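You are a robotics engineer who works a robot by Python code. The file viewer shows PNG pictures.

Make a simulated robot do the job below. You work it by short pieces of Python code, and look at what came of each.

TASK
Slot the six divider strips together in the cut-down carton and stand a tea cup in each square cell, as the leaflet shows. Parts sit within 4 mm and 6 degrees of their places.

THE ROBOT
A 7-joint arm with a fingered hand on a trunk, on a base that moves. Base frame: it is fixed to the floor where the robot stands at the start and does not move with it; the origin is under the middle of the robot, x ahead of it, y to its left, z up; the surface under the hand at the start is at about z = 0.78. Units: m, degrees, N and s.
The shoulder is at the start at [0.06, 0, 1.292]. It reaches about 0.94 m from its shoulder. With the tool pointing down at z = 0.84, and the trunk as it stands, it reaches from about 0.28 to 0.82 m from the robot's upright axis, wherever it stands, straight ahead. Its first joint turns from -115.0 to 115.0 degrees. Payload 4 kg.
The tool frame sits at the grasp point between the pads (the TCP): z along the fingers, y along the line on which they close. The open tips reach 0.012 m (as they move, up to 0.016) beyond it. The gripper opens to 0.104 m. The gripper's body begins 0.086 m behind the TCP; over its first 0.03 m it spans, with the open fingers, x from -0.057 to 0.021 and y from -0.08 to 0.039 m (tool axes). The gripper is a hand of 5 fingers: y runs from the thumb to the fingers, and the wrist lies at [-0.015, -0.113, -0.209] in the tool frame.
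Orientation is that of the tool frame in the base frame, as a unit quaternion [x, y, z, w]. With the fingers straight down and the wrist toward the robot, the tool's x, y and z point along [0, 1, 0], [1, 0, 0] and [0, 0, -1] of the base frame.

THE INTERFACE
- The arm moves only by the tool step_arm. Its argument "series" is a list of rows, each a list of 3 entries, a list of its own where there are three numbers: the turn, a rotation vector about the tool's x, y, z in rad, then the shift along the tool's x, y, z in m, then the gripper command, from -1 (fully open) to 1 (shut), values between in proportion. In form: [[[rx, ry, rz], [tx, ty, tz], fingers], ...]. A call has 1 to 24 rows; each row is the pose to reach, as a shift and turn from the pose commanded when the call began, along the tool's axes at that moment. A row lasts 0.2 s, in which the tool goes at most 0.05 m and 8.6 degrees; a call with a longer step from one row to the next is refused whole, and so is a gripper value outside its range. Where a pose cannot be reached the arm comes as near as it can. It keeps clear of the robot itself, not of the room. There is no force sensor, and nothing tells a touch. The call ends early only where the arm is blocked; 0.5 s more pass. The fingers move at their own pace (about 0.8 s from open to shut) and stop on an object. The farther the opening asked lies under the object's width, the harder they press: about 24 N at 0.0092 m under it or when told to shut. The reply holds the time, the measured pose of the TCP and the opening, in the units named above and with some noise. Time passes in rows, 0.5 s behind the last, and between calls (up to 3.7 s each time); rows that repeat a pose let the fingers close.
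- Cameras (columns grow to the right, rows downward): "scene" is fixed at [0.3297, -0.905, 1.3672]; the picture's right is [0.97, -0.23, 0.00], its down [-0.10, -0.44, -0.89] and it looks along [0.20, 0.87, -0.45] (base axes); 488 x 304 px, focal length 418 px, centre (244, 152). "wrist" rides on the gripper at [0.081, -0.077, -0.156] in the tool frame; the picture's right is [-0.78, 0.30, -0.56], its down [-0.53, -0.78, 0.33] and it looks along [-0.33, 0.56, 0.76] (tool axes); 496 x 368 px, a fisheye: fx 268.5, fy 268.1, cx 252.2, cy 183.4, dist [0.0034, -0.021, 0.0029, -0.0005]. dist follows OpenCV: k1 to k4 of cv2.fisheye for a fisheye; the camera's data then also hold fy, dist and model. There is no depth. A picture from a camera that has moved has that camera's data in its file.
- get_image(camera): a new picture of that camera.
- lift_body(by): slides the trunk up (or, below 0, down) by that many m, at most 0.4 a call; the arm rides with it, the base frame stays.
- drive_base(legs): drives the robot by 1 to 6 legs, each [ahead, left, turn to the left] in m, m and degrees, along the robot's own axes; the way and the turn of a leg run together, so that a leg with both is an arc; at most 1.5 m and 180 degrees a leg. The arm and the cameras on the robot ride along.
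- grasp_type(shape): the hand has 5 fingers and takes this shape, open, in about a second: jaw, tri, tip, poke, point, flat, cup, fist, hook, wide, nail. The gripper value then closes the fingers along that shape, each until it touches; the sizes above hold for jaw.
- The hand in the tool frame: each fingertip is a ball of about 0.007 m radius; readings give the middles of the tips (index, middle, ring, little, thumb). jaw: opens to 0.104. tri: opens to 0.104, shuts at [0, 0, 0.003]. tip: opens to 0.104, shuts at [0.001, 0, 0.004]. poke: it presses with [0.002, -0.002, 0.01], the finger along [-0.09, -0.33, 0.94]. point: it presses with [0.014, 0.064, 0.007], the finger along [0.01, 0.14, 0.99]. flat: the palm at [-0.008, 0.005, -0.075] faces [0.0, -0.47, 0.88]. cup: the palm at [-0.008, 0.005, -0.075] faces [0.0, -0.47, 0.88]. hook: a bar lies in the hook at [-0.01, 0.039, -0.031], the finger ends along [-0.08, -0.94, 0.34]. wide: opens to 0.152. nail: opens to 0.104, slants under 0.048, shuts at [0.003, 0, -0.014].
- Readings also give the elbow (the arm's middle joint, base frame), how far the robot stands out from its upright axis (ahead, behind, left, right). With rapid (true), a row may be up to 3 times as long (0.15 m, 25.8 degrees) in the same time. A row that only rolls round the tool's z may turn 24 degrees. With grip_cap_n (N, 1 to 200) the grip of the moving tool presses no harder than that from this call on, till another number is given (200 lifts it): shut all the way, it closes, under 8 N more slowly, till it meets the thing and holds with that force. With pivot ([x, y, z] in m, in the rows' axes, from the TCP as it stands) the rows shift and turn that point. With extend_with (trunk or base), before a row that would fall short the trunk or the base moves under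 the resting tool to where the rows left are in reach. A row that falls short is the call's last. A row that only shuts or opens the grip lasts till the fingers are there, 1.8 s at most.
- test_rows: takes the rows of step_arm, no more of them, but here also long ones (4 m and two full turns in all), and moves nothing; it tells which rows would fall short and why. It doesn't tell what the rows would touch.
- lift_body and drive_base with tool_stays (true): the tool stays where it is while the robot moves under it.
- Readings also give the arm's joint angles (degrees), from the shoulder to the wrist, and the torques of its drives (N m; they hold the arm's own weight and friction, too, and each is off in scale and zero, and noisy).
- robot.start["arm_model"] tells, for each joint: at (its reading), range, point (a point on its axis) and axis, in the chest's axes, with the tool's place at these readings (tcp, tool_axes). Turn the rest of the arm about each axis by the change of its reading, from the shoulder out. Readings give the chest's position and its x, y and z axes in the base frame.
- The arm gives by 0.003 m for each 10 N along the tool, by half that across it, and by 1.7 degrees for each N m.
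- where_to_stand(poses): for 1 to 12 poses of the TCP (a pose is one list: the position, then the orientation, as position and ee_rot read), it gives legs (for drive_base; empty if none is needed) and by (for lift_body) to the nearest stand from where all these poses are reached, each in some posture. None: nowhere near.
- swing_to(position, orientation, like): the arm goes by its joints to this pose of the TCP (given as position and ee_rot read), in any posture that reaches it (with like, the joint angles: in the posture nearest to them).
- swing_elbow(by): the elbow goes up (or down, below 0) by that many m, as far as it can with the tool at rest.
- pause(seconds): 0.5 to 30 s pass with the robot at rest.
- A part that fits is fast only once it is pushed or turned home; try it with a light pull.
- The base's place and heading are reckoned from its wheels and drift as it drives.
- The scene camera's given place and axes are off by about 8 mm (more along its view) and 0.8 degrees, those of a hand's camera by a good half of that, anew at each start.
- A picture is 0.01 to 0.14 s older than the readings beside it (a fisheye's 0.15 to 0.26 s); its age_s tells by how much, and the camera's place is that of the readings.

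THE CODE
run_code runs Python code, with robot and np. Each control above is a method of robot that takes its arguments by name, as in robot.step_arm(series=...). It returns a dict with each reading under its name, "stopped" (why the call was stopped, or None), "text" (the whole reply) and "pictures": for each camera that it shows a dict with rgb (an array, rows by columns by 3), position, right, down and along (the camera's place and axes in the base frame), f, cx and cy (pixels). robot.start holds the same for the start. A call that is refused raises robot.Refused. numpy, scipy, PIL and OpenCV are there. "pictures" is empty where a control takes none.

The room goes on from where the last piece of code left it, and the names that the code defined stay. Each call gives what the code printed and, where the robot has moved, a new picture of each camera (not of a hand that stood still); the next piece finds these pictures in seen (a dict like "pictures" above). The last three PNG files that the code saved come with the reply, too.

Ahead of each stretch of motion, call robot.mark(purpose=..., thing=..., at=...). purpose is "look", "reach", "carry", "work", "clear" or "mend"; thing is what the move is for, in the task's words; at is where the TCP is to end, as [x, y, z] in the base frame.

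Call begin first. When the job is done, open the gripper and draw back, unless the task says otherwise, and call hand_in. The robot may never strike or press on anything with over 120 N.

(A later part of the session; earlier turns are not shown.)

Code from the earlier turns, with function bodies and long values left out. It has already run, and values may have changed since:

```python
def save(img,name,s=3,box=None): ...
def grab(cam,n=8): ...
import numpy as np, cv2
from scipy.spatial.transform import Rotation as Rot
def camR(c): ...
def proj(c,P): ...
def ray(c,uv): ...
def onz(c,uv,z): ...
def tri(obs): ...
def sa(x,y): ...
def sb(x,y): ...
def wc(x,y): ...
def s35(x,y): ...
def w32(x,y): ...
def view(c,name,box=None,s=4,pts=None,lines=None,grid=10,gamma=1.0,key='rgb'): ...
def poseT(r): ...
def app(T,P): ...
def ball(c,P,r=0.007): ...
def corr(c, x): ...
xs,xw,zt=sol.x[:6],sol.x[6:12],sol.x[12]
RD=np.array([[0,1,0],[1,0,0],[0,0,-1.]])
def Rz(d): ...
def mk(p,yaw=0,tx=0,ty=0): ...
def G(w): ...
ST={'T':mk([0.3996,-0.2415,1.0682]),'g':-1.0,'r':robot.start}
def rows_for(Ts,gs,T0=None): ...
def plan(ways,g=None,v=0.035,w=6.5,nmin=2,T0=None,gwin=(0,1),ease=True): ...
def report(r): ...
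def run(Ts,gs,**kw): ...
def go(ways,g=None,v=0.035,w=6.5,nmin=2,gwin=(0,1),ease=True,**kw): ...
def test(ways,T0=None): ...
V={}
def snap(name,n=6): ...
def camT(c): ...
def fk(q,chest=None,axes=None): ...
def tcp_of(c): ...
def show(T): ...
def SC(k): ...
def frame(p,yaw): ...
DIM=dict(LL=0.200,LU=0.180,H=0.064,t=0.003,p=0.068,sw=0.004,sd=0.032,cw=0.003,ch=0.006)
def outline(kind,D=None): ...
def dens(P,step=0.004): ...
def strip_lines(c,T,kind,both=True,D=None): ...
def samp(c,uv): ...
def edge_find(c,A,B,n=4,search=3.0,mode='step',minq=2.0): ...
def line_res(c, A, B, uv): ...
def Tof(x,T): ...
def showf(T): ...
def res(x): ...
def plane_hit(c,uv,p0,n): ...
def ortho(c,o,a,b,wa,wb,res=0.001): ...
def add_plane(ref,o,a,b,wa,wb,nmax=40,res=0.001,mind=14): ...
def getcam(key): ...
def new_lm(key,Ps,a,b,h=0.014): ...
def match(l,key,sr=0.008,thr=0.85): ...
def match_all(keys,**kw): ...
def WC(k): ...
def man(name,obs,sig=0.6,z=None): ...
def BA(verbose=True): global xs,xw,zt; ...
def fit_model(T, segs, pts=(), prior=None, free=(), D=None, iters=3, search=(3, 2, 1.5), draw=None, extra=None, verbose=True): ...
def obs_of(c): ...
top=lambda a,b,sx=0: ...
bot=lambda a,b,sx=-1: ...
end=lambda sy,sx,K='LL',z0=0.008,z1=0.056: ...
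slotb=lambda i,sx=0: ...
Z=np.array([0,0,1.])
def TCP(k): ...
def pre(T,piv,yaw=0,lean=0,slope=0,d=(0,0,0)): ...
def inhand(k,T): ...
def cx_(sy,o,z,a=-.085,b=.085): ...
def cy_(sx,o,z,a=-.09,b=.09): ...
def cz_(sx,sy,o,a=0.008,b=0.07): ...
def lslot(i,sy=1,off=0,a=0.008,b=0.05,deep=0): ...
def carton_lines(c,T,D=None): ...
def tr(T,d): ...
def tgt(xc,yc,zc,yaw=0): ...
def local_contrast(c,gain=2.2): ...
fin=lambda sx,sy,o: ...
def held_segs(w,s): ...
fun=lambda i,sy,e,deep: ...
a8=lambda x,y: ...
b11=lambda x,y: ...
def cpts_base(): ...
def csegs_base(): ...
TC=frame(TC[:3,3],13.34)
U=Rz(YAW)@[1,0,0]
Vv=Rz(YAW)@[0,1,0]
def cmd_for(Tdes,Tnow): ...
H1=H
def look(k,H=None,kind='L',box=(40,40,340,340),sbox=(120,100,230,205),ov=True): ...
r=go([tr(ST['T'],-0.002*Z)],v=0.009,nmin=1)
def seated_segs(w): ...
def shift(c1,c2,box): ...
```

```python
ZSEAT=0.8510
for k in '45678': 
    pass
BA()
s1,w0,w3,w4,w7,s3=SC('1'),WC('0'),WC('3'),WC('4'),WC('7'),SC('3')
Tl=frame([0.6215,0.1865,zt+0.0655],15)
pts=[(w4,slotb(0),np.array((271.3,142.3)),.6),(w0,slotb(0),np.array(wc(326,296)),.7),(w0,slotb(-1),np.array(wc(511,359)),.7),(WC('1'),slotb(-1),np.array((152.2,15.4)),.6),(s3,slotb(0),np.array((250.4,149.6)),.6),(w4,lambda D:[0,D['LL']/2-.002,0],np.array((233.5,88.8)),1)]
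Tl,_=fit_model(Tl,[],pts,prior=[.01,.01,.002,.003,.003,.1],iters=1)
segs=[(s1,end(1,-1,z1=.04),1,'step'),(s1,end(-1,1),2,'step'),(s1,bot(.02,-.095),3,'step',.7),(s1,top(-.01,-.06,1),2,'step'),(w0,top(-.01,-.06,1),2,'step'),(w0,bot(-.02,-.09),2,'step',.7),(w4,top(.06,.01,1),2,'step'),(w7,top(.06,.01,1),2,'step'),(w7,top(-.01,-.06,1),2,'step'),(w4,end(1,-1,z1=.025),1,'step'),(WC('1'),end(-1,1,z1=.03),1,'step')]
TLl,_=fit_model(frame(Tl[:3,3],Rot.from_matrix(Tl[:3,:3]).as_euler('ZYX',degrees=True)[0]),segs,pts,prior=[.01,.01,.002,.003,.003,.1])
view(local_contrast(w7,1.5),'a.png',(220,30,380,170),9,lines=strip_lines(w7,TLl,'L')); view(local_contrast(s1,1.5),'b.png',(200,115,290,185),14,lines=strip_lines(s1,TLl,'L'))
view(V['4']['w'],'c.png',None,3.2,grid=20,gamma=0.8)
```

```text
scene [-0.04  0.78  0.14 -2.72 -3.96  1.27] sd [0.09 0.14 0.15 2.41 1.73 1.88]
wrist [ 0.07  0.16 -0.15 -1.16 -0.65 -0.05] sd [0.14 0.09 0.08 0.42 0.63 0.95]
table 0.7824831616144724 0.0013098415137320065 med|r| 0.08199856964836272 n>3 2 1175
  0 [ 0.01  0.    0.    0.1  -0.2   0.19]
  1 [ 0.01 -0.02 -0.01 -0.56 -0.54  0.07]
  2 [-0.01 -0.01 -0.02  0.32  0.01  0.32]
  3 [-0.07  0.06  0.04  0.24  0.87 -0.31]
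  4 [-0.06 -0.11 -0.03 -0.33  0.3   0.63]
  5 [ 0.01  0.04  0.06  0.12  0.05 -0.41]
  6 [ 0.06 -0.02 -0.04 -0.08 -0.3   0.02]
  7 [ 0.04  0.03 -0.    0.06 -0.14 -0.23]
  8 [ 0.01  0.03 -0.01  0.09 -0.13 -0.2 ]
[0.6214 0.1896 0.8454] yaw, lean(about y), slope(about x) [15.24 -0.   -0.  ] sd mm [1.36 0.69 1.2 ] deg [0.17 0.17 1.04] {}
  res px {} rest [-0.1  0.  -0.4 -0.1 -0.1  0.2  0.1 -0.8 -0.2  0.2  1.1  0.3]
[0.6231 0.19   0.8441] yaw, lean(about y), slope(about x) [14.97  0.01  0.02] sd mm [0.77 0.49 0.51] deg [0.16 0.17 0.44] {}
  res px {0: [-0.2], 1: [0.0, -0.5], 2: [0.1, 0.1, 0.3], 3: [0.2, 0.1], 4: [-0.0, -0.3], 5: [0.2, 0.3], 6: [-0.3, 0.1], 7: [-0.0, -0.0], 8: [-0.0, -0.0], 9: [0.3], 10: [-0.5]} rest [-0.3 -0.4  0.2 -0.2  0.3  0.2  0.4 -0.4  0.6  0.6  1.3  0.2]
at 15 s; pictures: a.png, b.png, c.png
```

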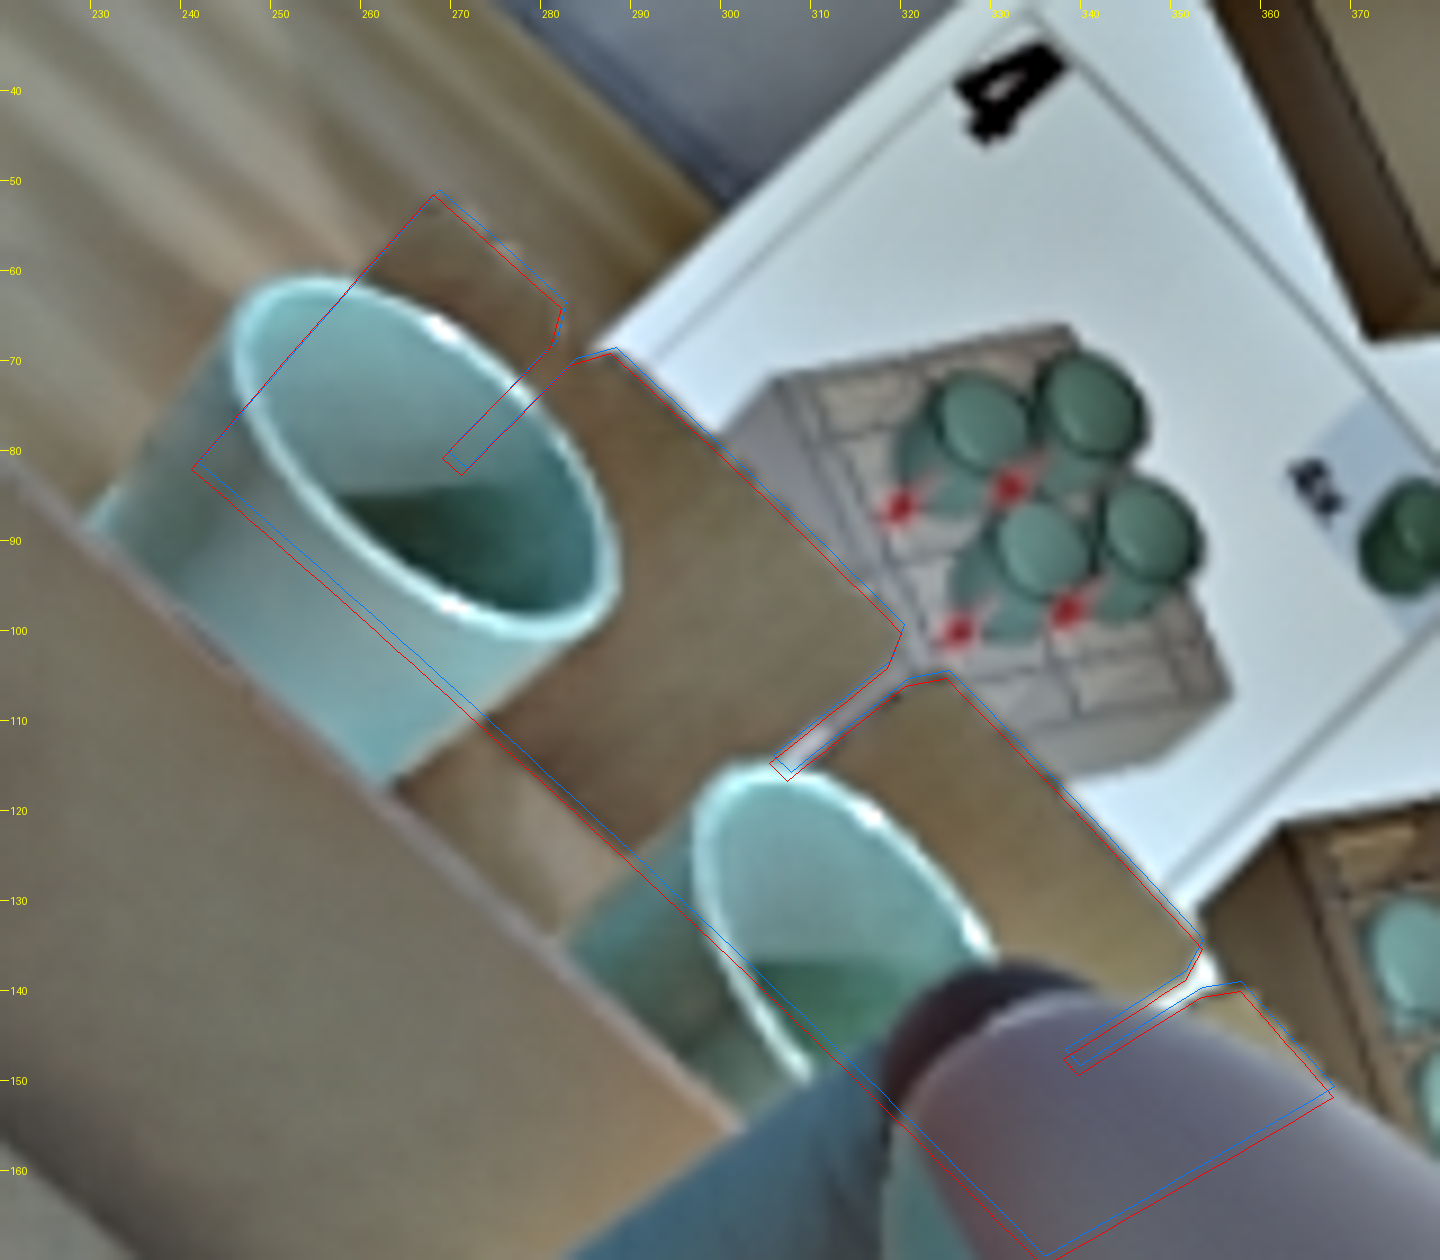

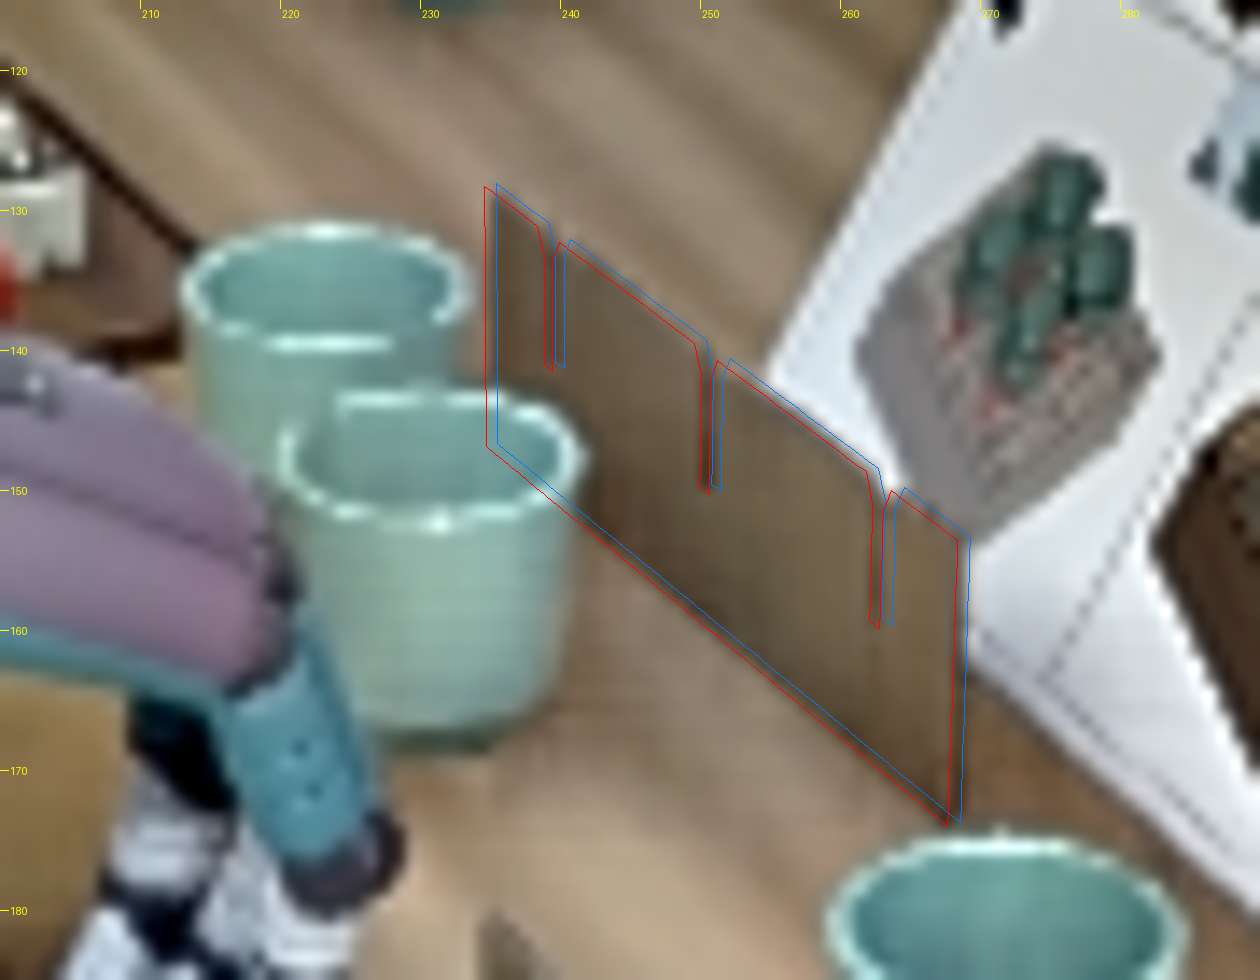

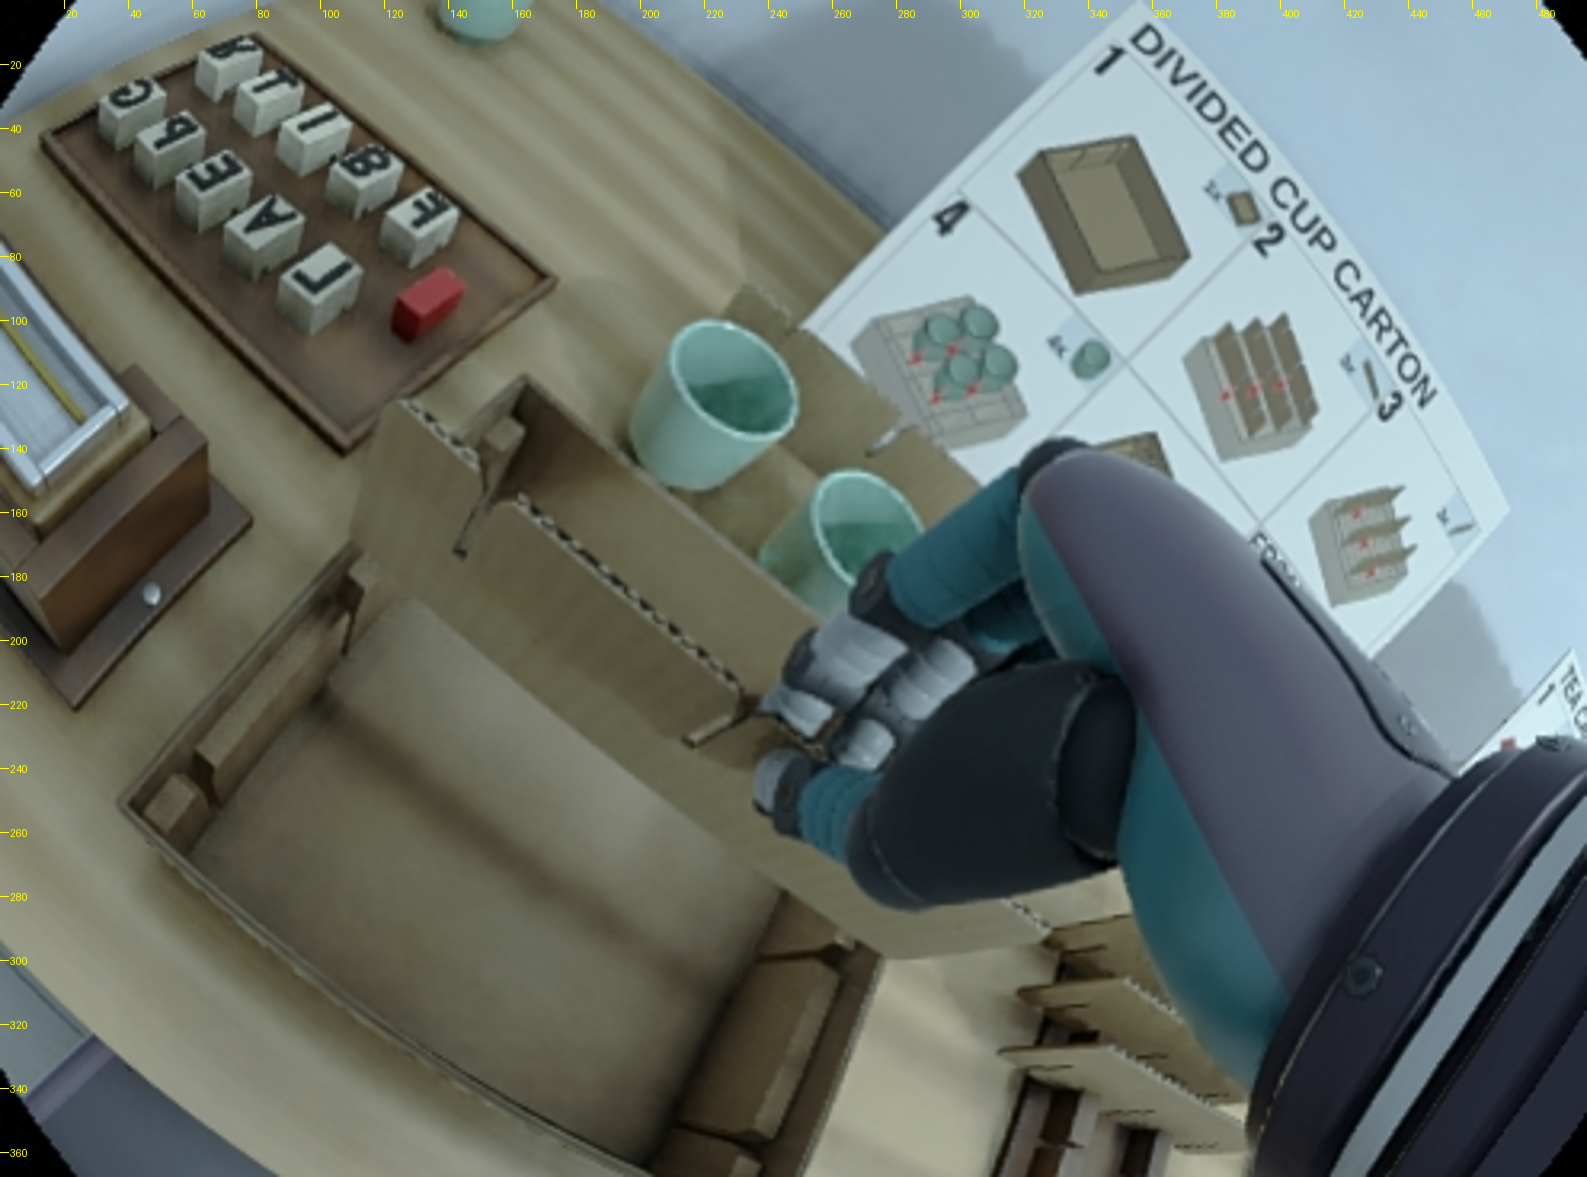

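```python
def hand(p,yaw,pitch=0,roll=0):
    T=np.eye(4); T[:3,:3]=Rot.from_euler('ZYX',[yaw,pitch,roll],degrees=True).as_matrix()@RD; T[:3,3]=p; return T
def flat(T): return frame(T[:3,3],Rot.from_matrix(T[:3,:3]).as_euler('ZYX',degrees=True)[0])
def yawof(T): return Rot.from_matrix(T[:3,:3]).as_euler('ZYX',degrees=True)[0]
OFF=np.array([0.0003,0.0011,0.0003])   # settled TCP minus aim
def grasp_pose(Ts,along=-0.018,depth=0.006,dyaw=7,pitch=-2):
    return hand(app(flat(Ts),[0.0008,along,-depth])[0]-OFF,yawof(Ts)+dyaw,pitch)
Tg=grasp_pose(TLl); print(show(Tg))
T0=ST['T'].copy()
robot.mark(purpose='clear',thing='first slots-up divider strip',at=[float(a) for a in T0[:3,3]+[0,0,0.045]])
Ts=[tr(T0,0.004*Z),tr(T0,0.005*Z),tr(T0,0.006*Z)]; gs=[G(0.018)]*3
r=run(Ts,gs)
robot.mark(purpose='reach',thing='second slots-up divider strip',at=[float(a) for a in Tg[:3,3]])
r=go([tr(T0,0.04*Z),hand(T0[:3,3]*0.6+Tg[:3,3]*0.4+0.075*Z,22.5,-3,0.7),tr(Tg,0.045*Z)],g=G(0.022),v=0.04); print(r['fingertips'])
w,s=snap('9'); match_all(['w9']); BA(False); w,s=WC('9'),SC('9'); print(show(TCP('9')),'|',show(ST['T']))
view(local_contrast(w,1.5),'a.png',(60,110,340,330),5.6,lines=strip_lines(w,TLl,'L')); view(local_contrast(s,1.5),'b.png',(120,90,290,205),9,lines=strip_lines(s,TLl,'L'))
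```

```text
[0.6282 0.1717 0.8378] yaw,pitch,roll [21.97 -2.    0.  ]
t 16.4 pos [0.3903, 0.1447, 0.8457] err(base mm) [ 0.5  0.9 -0.7] rot err(tool deg) [0.03 0.18 0.02] gap 0.0197 stopped None
   q [47.5, 107.8, 46.1, 122.7, 2.6, -57.7, -89.0] tau [-0.9, -12.17, 6.46, 5.31, -0.39, -0.03, 0.04] elbow [0.2864, -0.2447, 1.1814] chest z 1.2907
t 18.8 pos [0.6295, 0.1741, 0.8828] err(base mm) [ 1.3  2.4 -0. ] rot err(tool deg) [-0.07  0.01  0.21] gap 0.023 stopped None
   q [25.9, 94.9, 60.6, 85.0, 44.4, -36.1, -110.9] tau [-0.88, -18.45, 8.54, 0.91, -0.2, 0.22, 0.09] elbow [0.3735, -0.152, 1.2622] chest z 1.2924
[[0.0061, 0.0178, 0.0041], [-0.0114, 0.0179, 0.0033], [-0.0284, 0.0175, -0.0004], [-0.0414, 0.0193, -0.0112], [-0.0006, -0.0181, 0.0026]]
w9 16; 
[0.628  0.1734 0.8823] yaw,pitch,roll [21.89 -1.99 -0.07] | [0.6282 0.1717 0.8828] yaw,pitch,roll [21.97 -2.    0.  ]
at 19 s; pictures: scene, wrist, a.png, b.png
```

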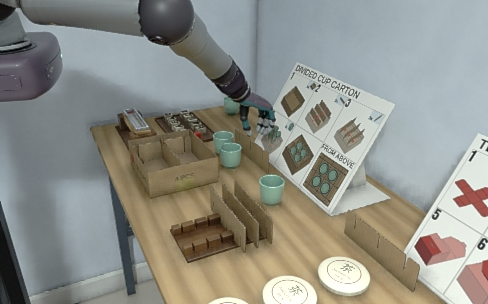

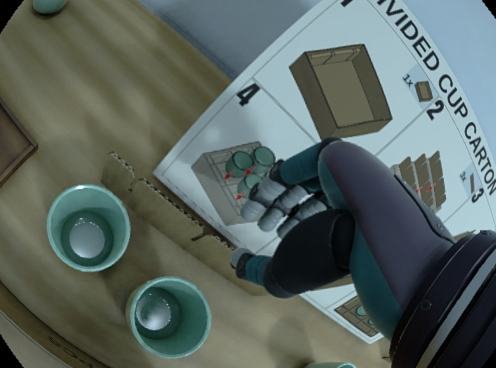

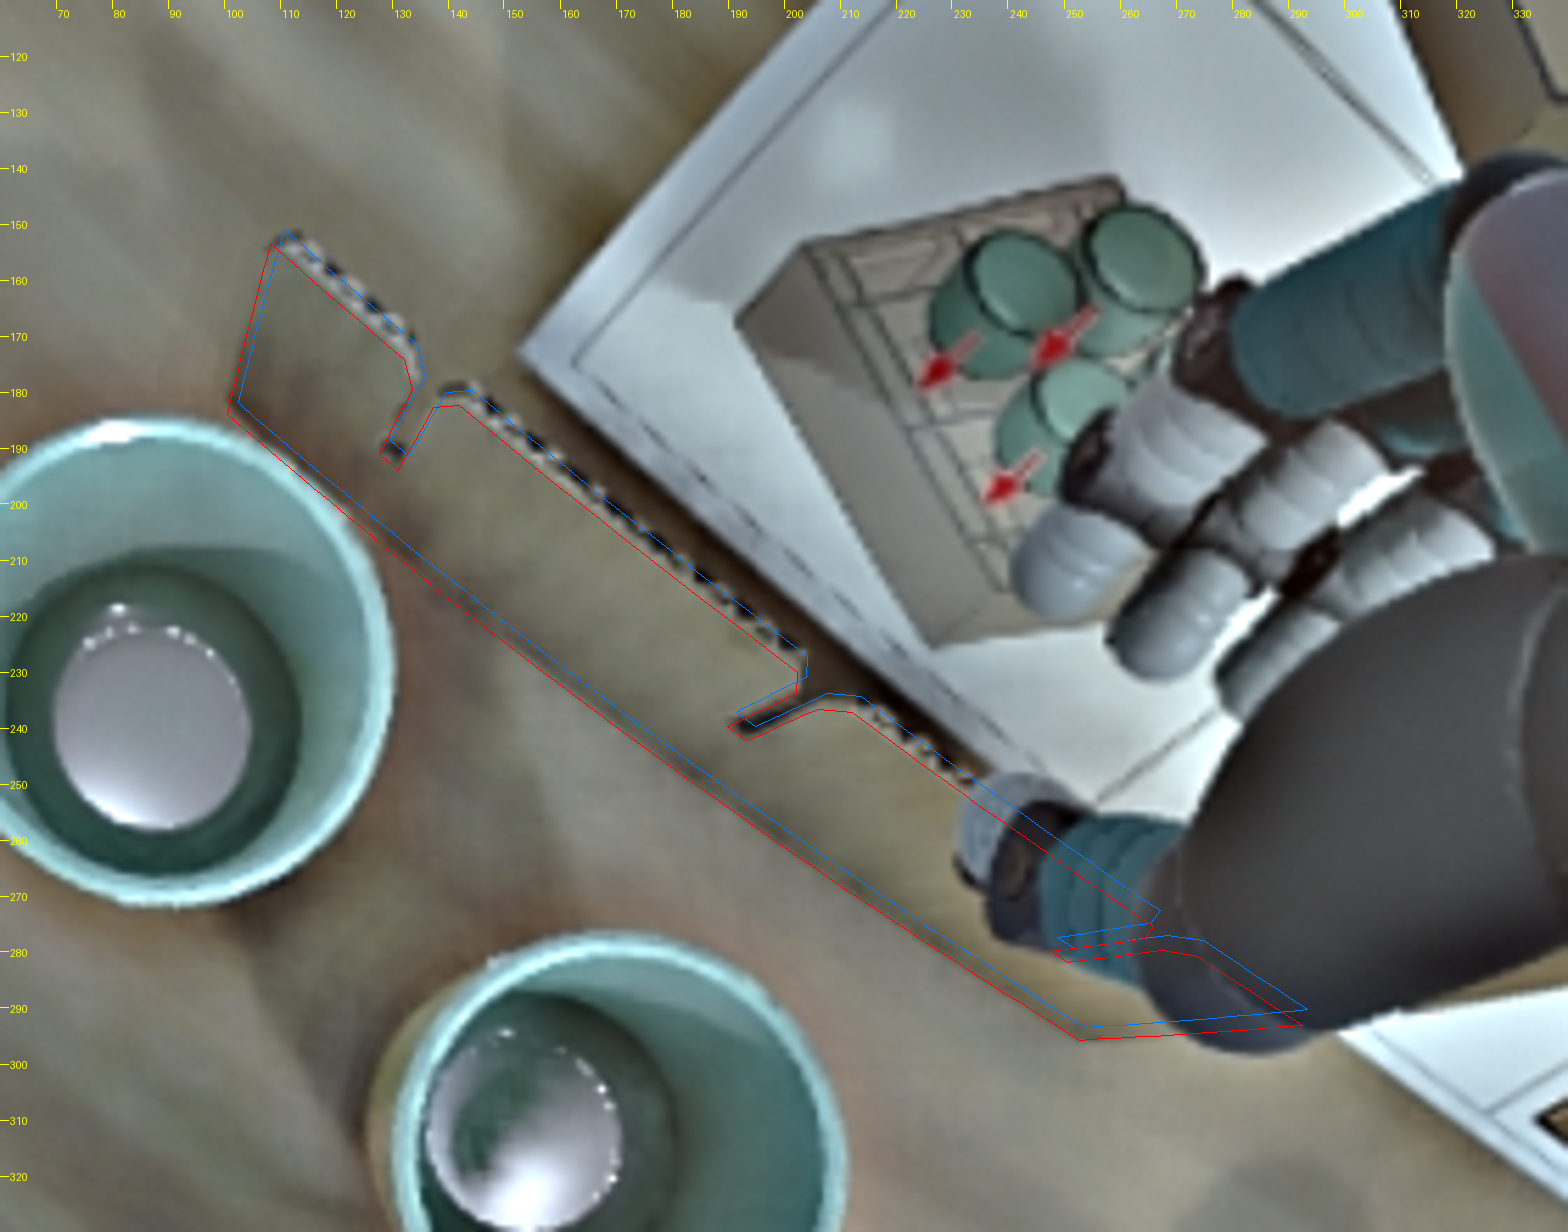

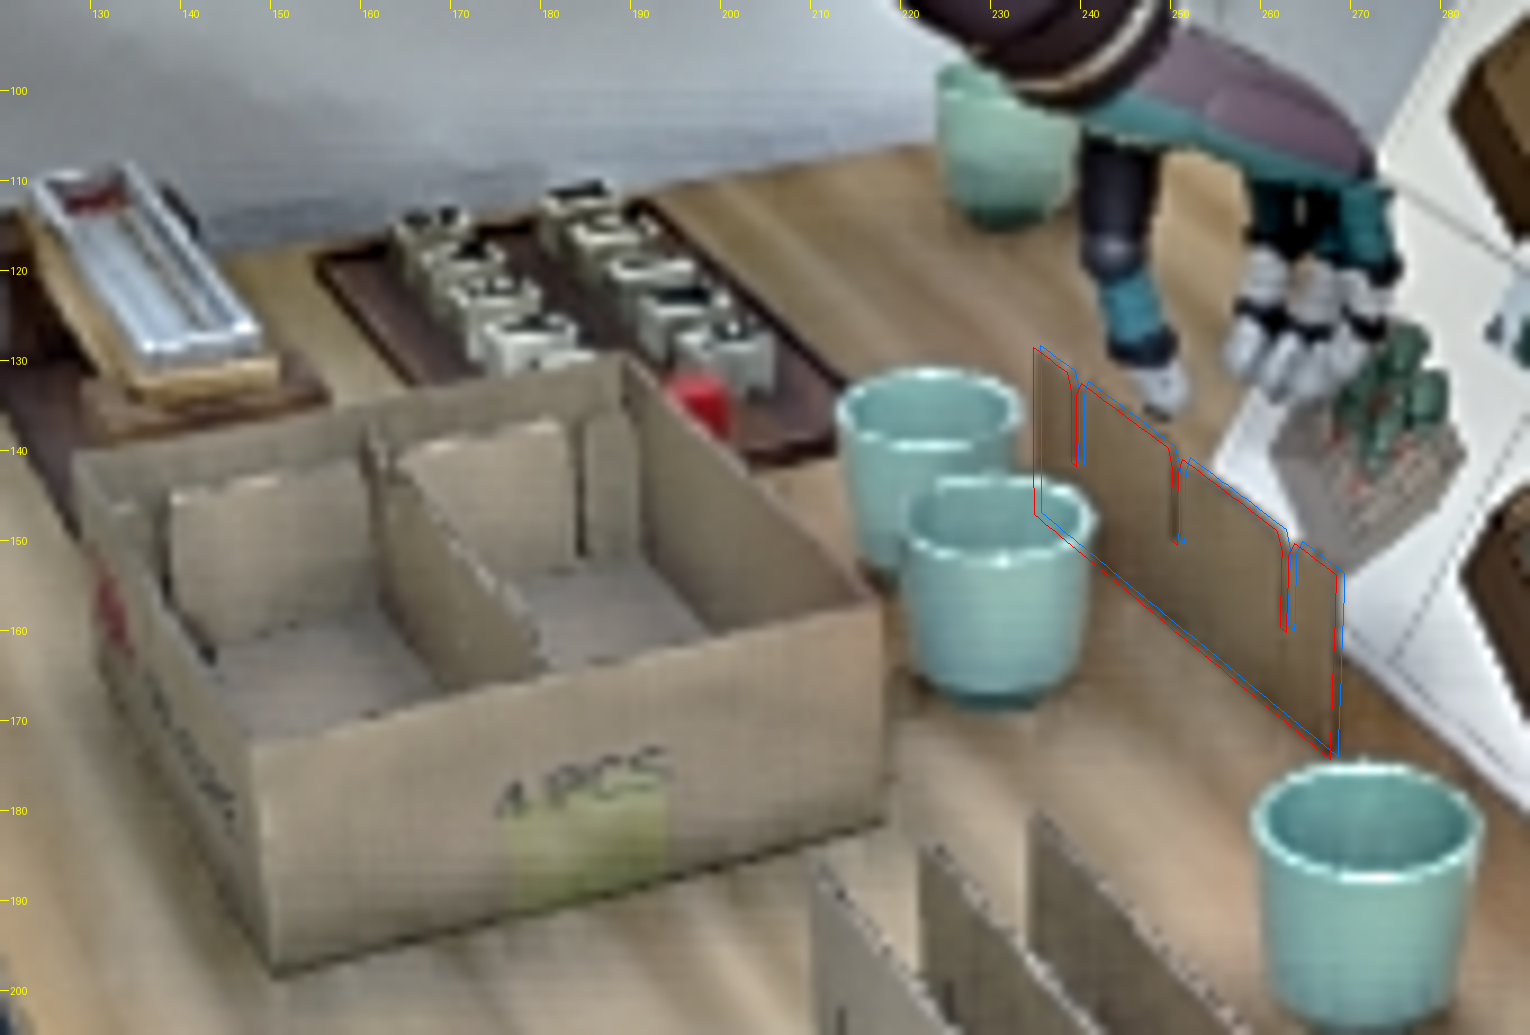

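```python
s1,w0,w4,w7,w9,s3=SC('9'),WC('0'),WC('4'),WC('7'),WC('9'),SC('3')
pts=[(w4,slotb(0),np.array((271.3,142.3)),.6),(w0,slotb(0),np.array(wc(326,296)),.7),(w0,slotb(-1),np.array(wc(511,359)),.7),(s3,slotb(0),np.array((250.4,149.6)),.6),(w9,slotb(1),np.array((130.3,190.3)),.5),(w9,slotb(0),np.array((193,239.3)),.6)]
segs=[(s1,end(1,-1,z1=.04),1,'step'),(s1,end(-1,1),2,'step'),(s1,top(-.01,-.06,1),2,'step'),(w0,top(-.01,-.06,1),2,'step'),(w4,top(.06,.01,1),2,'step'),(w7,top(.06,.01,1),2,'step'),(w7,top(-.01,-.06,1),2,'step'),(w4,end(1,-1,z1=.025),1,'step'),(w9,top(.063,.01),4,'tex'),(w9,top(.096,.078),1,'tex'),(w9,top(-.01,-.03),1,'tex')]
TLl,_=fit_model(TLl,segs,pts,prior=[.01,.01,.003,.002,.002,.1])
Tg=grasp_pose(TLl); print(show(Tg))
Ts,gs=plan([tr(Tg,0.02*Z),Tg],v=0.018); Ts+=[Ts[-1]]; gs+=[1.0]
r=run(Ts,gs,grip_cap_n=12); print(r['fingertips'])
w,s=snap('10'); match_all(['w10']); BA(False); w,s=WC('10'),SC('10'); print(show(TCP('10')),'|',show(ST['T']))
view(local_contrast(w,1.5),'a.png',(60,100,350,330),5.5,lines=strip_lines(w,TLl,'L')); view(local_contrast(s,1.5),'b.png',(200,100,300,190),13,lines=strip_lines(s,TLl,'L'))
```

```text
[0.6236 0.1909 0.8446] yaw, lean(about y), slope(about x) [14.54  0.05 -0.  ] sd mm [0.33 0.42 0.37] deg [0.11 0.12 0.24] {}
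  res px {0: [0.3], 1: [0.1, 0.8], 2: [0.2, 0.1], 3: [0.1, -0.1], 4: [0.1, 0.4], 5: [0.1, 0.1], 6: [-0.0, -0.0], 7: [0.2], 8: [0.2, -0.5, -0.3, -0.1], 9: [-0.2], 10: [-0.3]} rest [-0.3 -0.7  0.6 -0.4  0.4  0.3  1.   0.6  1.  -1.3 -0.9 -1.2]
[0.6286 0.1725 0.8383] yaw,pitch,roll [21.54 -2.    0.  ]
t 21.8 pos [0.6292, 0.1738, 0.8377] err(base mm) [ 0.6  1.3 -0.6] rot err(tool deg) [ 0.12 -0.11  0.19] gap 0.0016 stopped None
   q [24.6, 100.0, 59.1, 80.6, 39.2, -34.5, -108.5] tau [-0.83, -18.67, 8.18, 1.11, -0.07, 0.23, 0.03] elbow [0.3753, -0.1438, 1.2278] chest z 1.2888
[[0.0059, 0.0061, 0.0042], [-0.0107, 0.0045, 0.0025], [-0.0271, -0.0001, -0.0001], [-0.0426, 0.0028, -0.012], [0.0014, -0.0085, 0.002]]
w10 12; 
[0.6282 0.1738 0.8379] yaw,pitch,roll [21.44 -1.99 -0.02] | [0.6286 0.1725 0.8383] yaw,pitch,roll [21.54 -2.    0.  ]
at 22 s; pictures: scene, wrist, a.png, b.png
```

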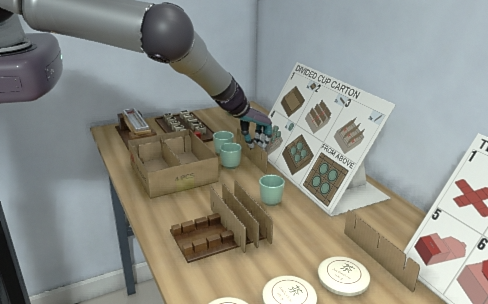

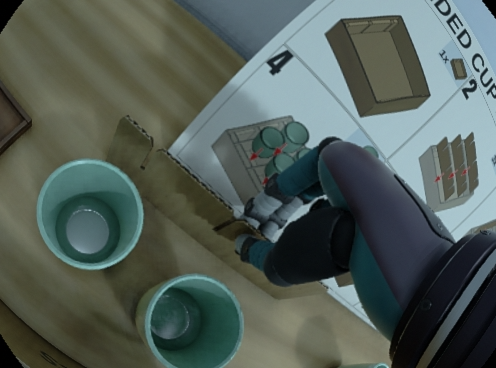

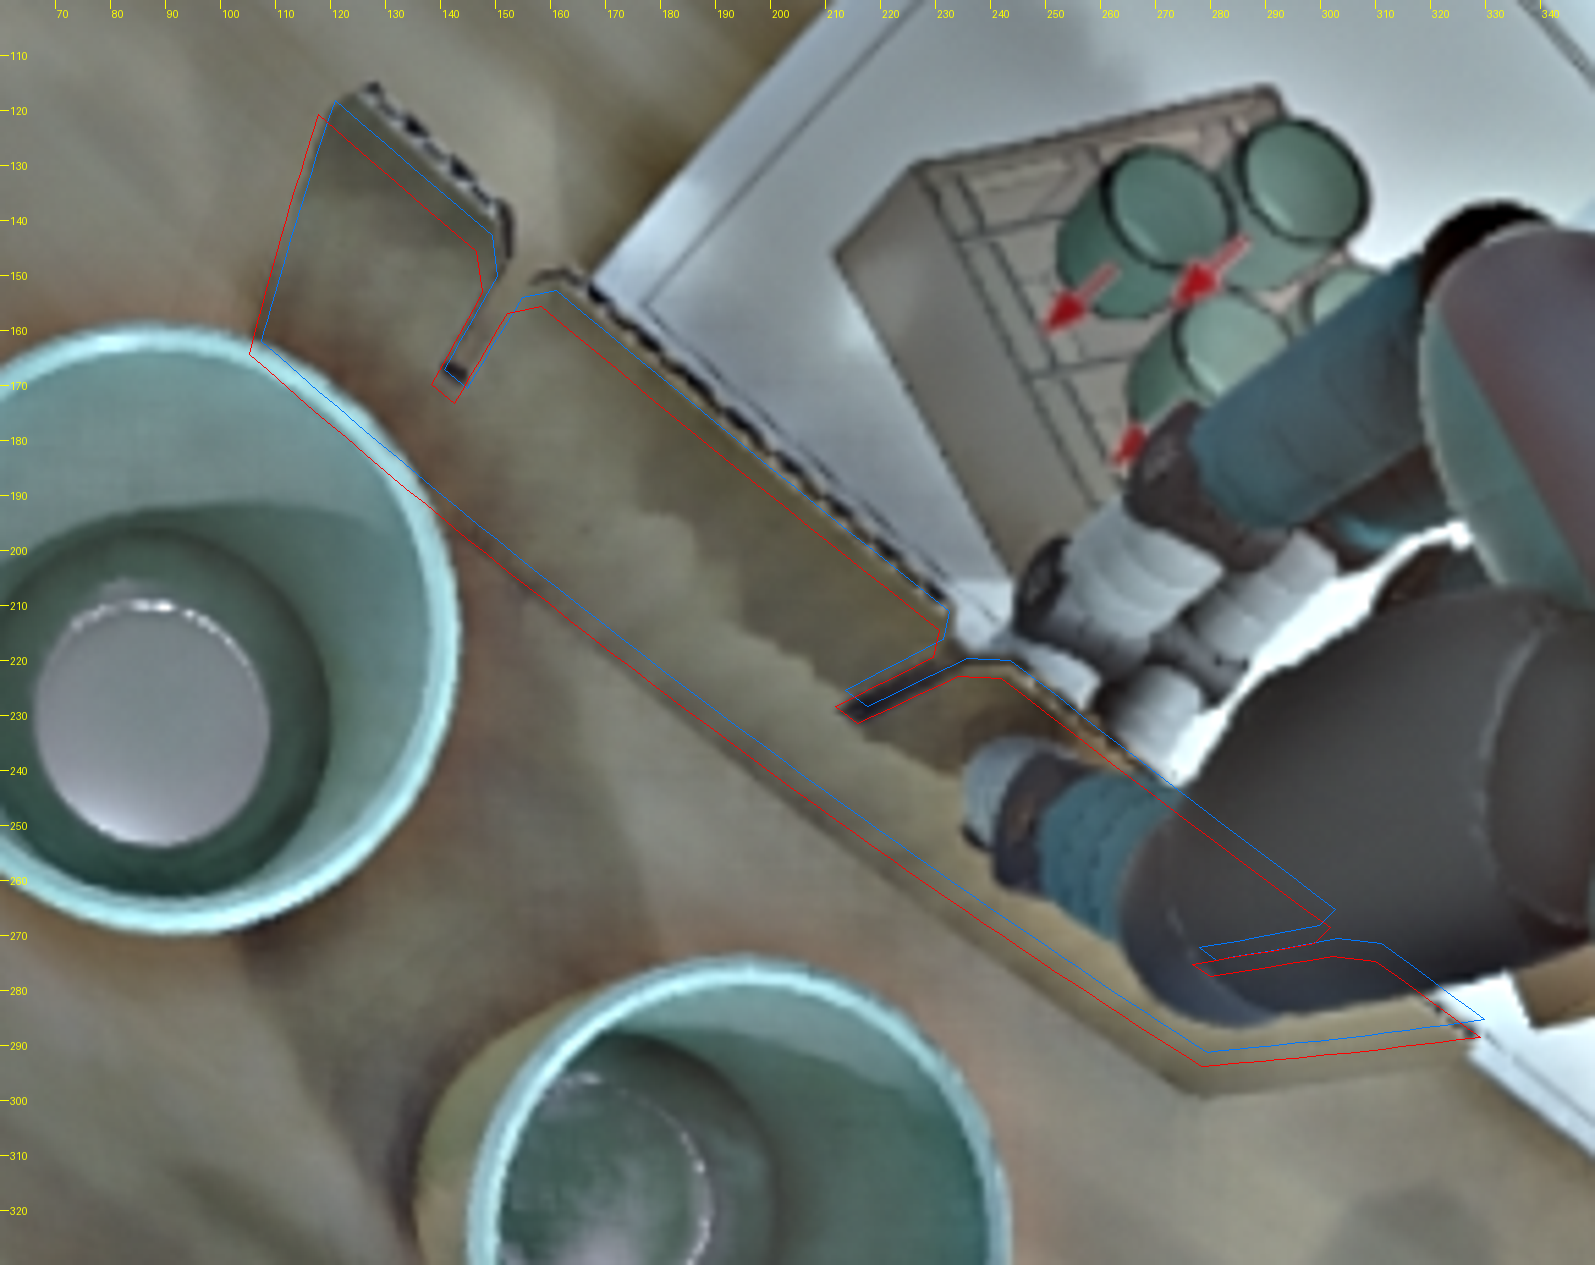

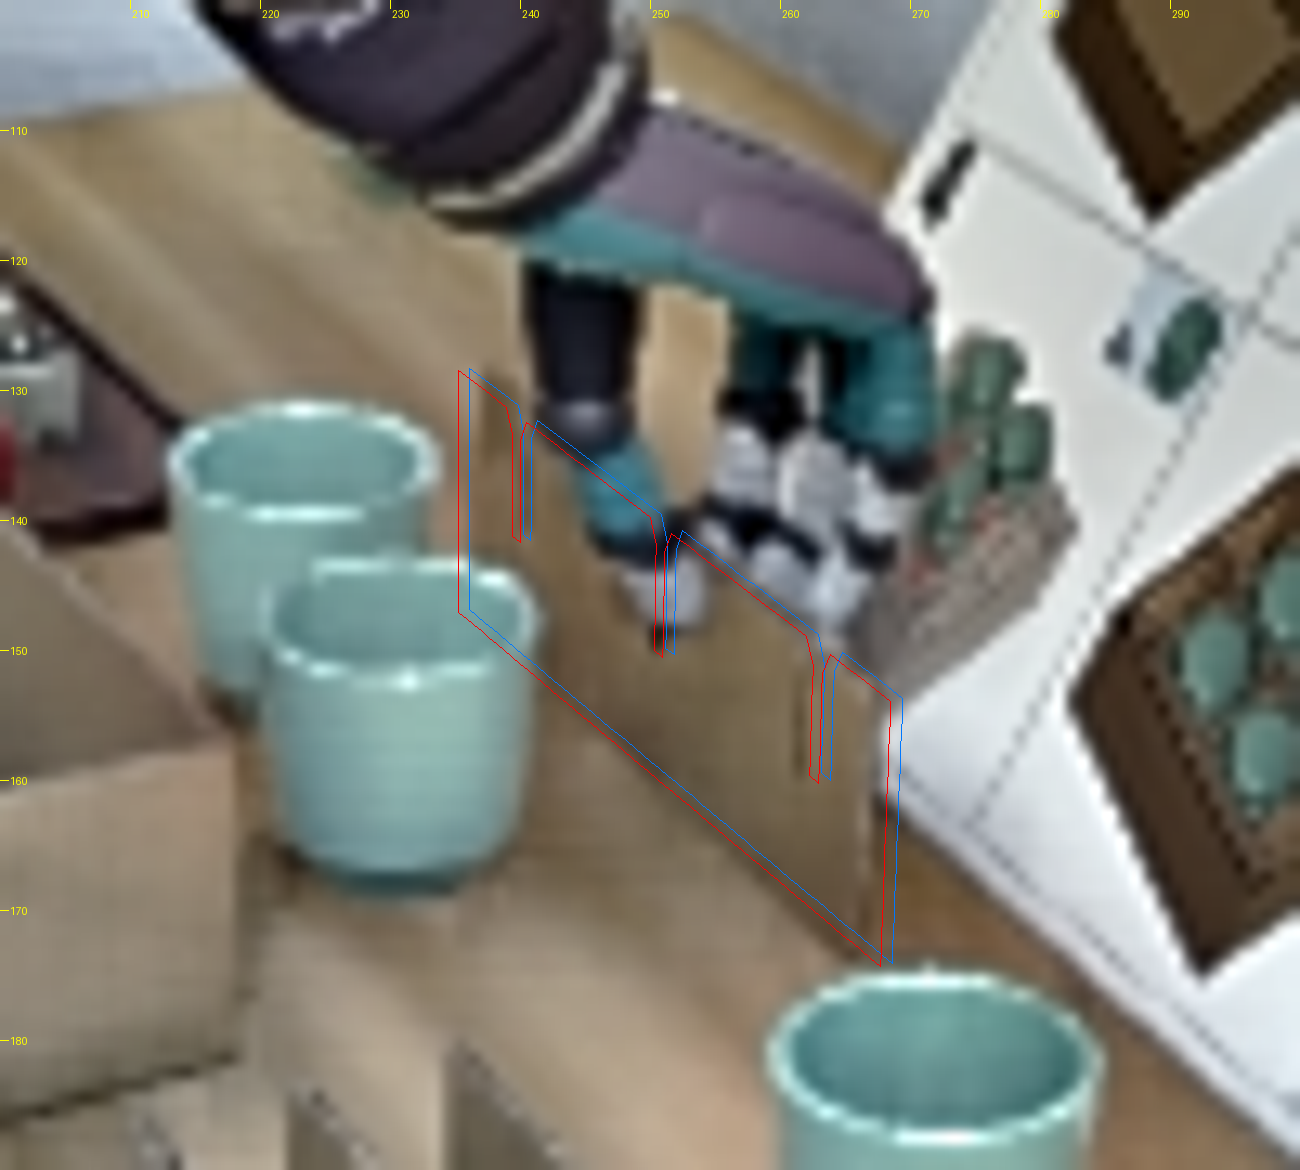

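```python
w,s=WC('10'),SC('10')
pts=[(w,slotb(1),np.array((142.6,167.6)),.5),(w,slotb(0),np.array((215.3,229)),.6),(w,lambda D:[-.0015,-D['LL']/2+.002,-D['H']+.001],np.array((278.5,299)),1.2)]
T,_=fit_model(pre(TLl,np.array([0,-.018,-.01]),yaw=-2,lean=2),[],pts+[(w,lambda D:[0,D['LL']/2-.003,0],np.array((127,116)),1)],prior=[.002,.002,.002,.05,.05,.1],iters=1)
segs=[(w,top(.063,.012),4,'tex'),(w,top(.095,.078),1,'tex'),(w,end(1,-1,z1=.045),2,'step'),(w,bot(.04,-.095),8,'step'),(w,end(-1,-1,z1=.058,z0=.015),3,'step'),(w,top(-.08,-.094,0),1,'tex'),(s,end(-1,1,z1=.05),2,'step'),(s,end(1,-1,z1=.03),1,'step')]
T10,_=fit_model(T,segs,pts[:2],prior=[.002,.003,.003,.03,.03,.03]); H2=inhand('10',T10)
Tt=tr(tgt(DIM['p'],0,0.078+0.012+DIM['H'])@np.linalg.inv(H2),-OFF); print(show(Tt))
robot.mark(purpose='carry',thing='second slots-up divider strip',at=[float(a) for a in Tt[:3,3]-[0,0,0.07]])
T0=ST['T'].copy()
Tm=Tt.copy(); Tm[:3,3]=0.6*T0[:3,3]+0.4*Tt[:3,3]; Tm[2,3]=Tt[2,3]+0.012
r=go([tr(T0,0.04*Z),tr(T0,0.082*Z-0.008*U),Tm,Tt],v=0.032); print(r['fingertips'])
w,s=look('11',H2,box=(40,80,350,368))
```

```text
[0.6241 0.1918 0.8477] yaw, lean(about y), slope(about x) [12.42  4.01 -0.59] sd mm [1.14 0.64 1.05] deg [0.84 1.45 0.64] {}
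  res px {} rest [ 0.3  0.1 -0.1 -0.3 -0.5  0.1 -0.2  0.2]
[0.6235 0.1912 0.8478] yaw, lean(about y), slope(about x) [12.42  3.64  0.23] sd mm [0.45 0.51 0.53] deg [0.5  0.34 0.25] {}
  res px {0: [0.5, -0.5, -0.2, 0.8], 1: [-0.1], 2: [0.1, 0.1], 3: [0.0, -0.1, -0.1, 0.0, 0.1, 0.0, 0.0, 0.0], 4: [-0.1, 0.0, 0.0], 5: [], 6: [-0.4, -0.0], 7: [-1.0]} rest [ 0.2 -0.5 -0.6  0.4]
in hand (level hand axes): [0.0023 0.0179 0.0098] yaw, lean(about y), slope(about x) [-9.05  5.61 -0.06]
[0.4594 0.1589 0.9263] yaw,pitch,roll [22.42 -5.55 -0.82]
t 24.5 pos [0.4602, 0.1593, 0.9261] err(base mm) [ 0.8  0.4 -0.2] rot err(tool deg) [ 0.04 -0.17 -0.25] gap 0.0011 stopped None
   q [40.7, 96.5, 59.7, 121.6, 20.8, -58.0, -93.8] tau [-0.98, -13.69, 7.32, 2.83, -0.37, -0.01, 0.01] elbow [0.3246, -0.2269, 1.2513] chest z 1.2921
[[0.005, 0.0061, 0.0044], [-0.0107, 0.0045, 0.0025], [-0.0278, 0.0013, 0.0012], [-0.0426, 0.0028, -0.012], [0.0004, -0.0081, 0.0025]]
w11 32; 
TCP [0.4606 0.1596 0.9259] yaw,pitch,roll [22.45 -5.5  -0.99] | cmd [0.4594 0.1589 0.9263] yaw,pitch,roll [22.42 -5.55 -0.82]
rel carton (if unslipped) [ 0.0715 -0.0005  0.1548] yaw, lean(about y), slope(about x) [ 0.01  0.02 -0.17]
at 25 s; pictures: scene, wrist, a.png, b.png
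```

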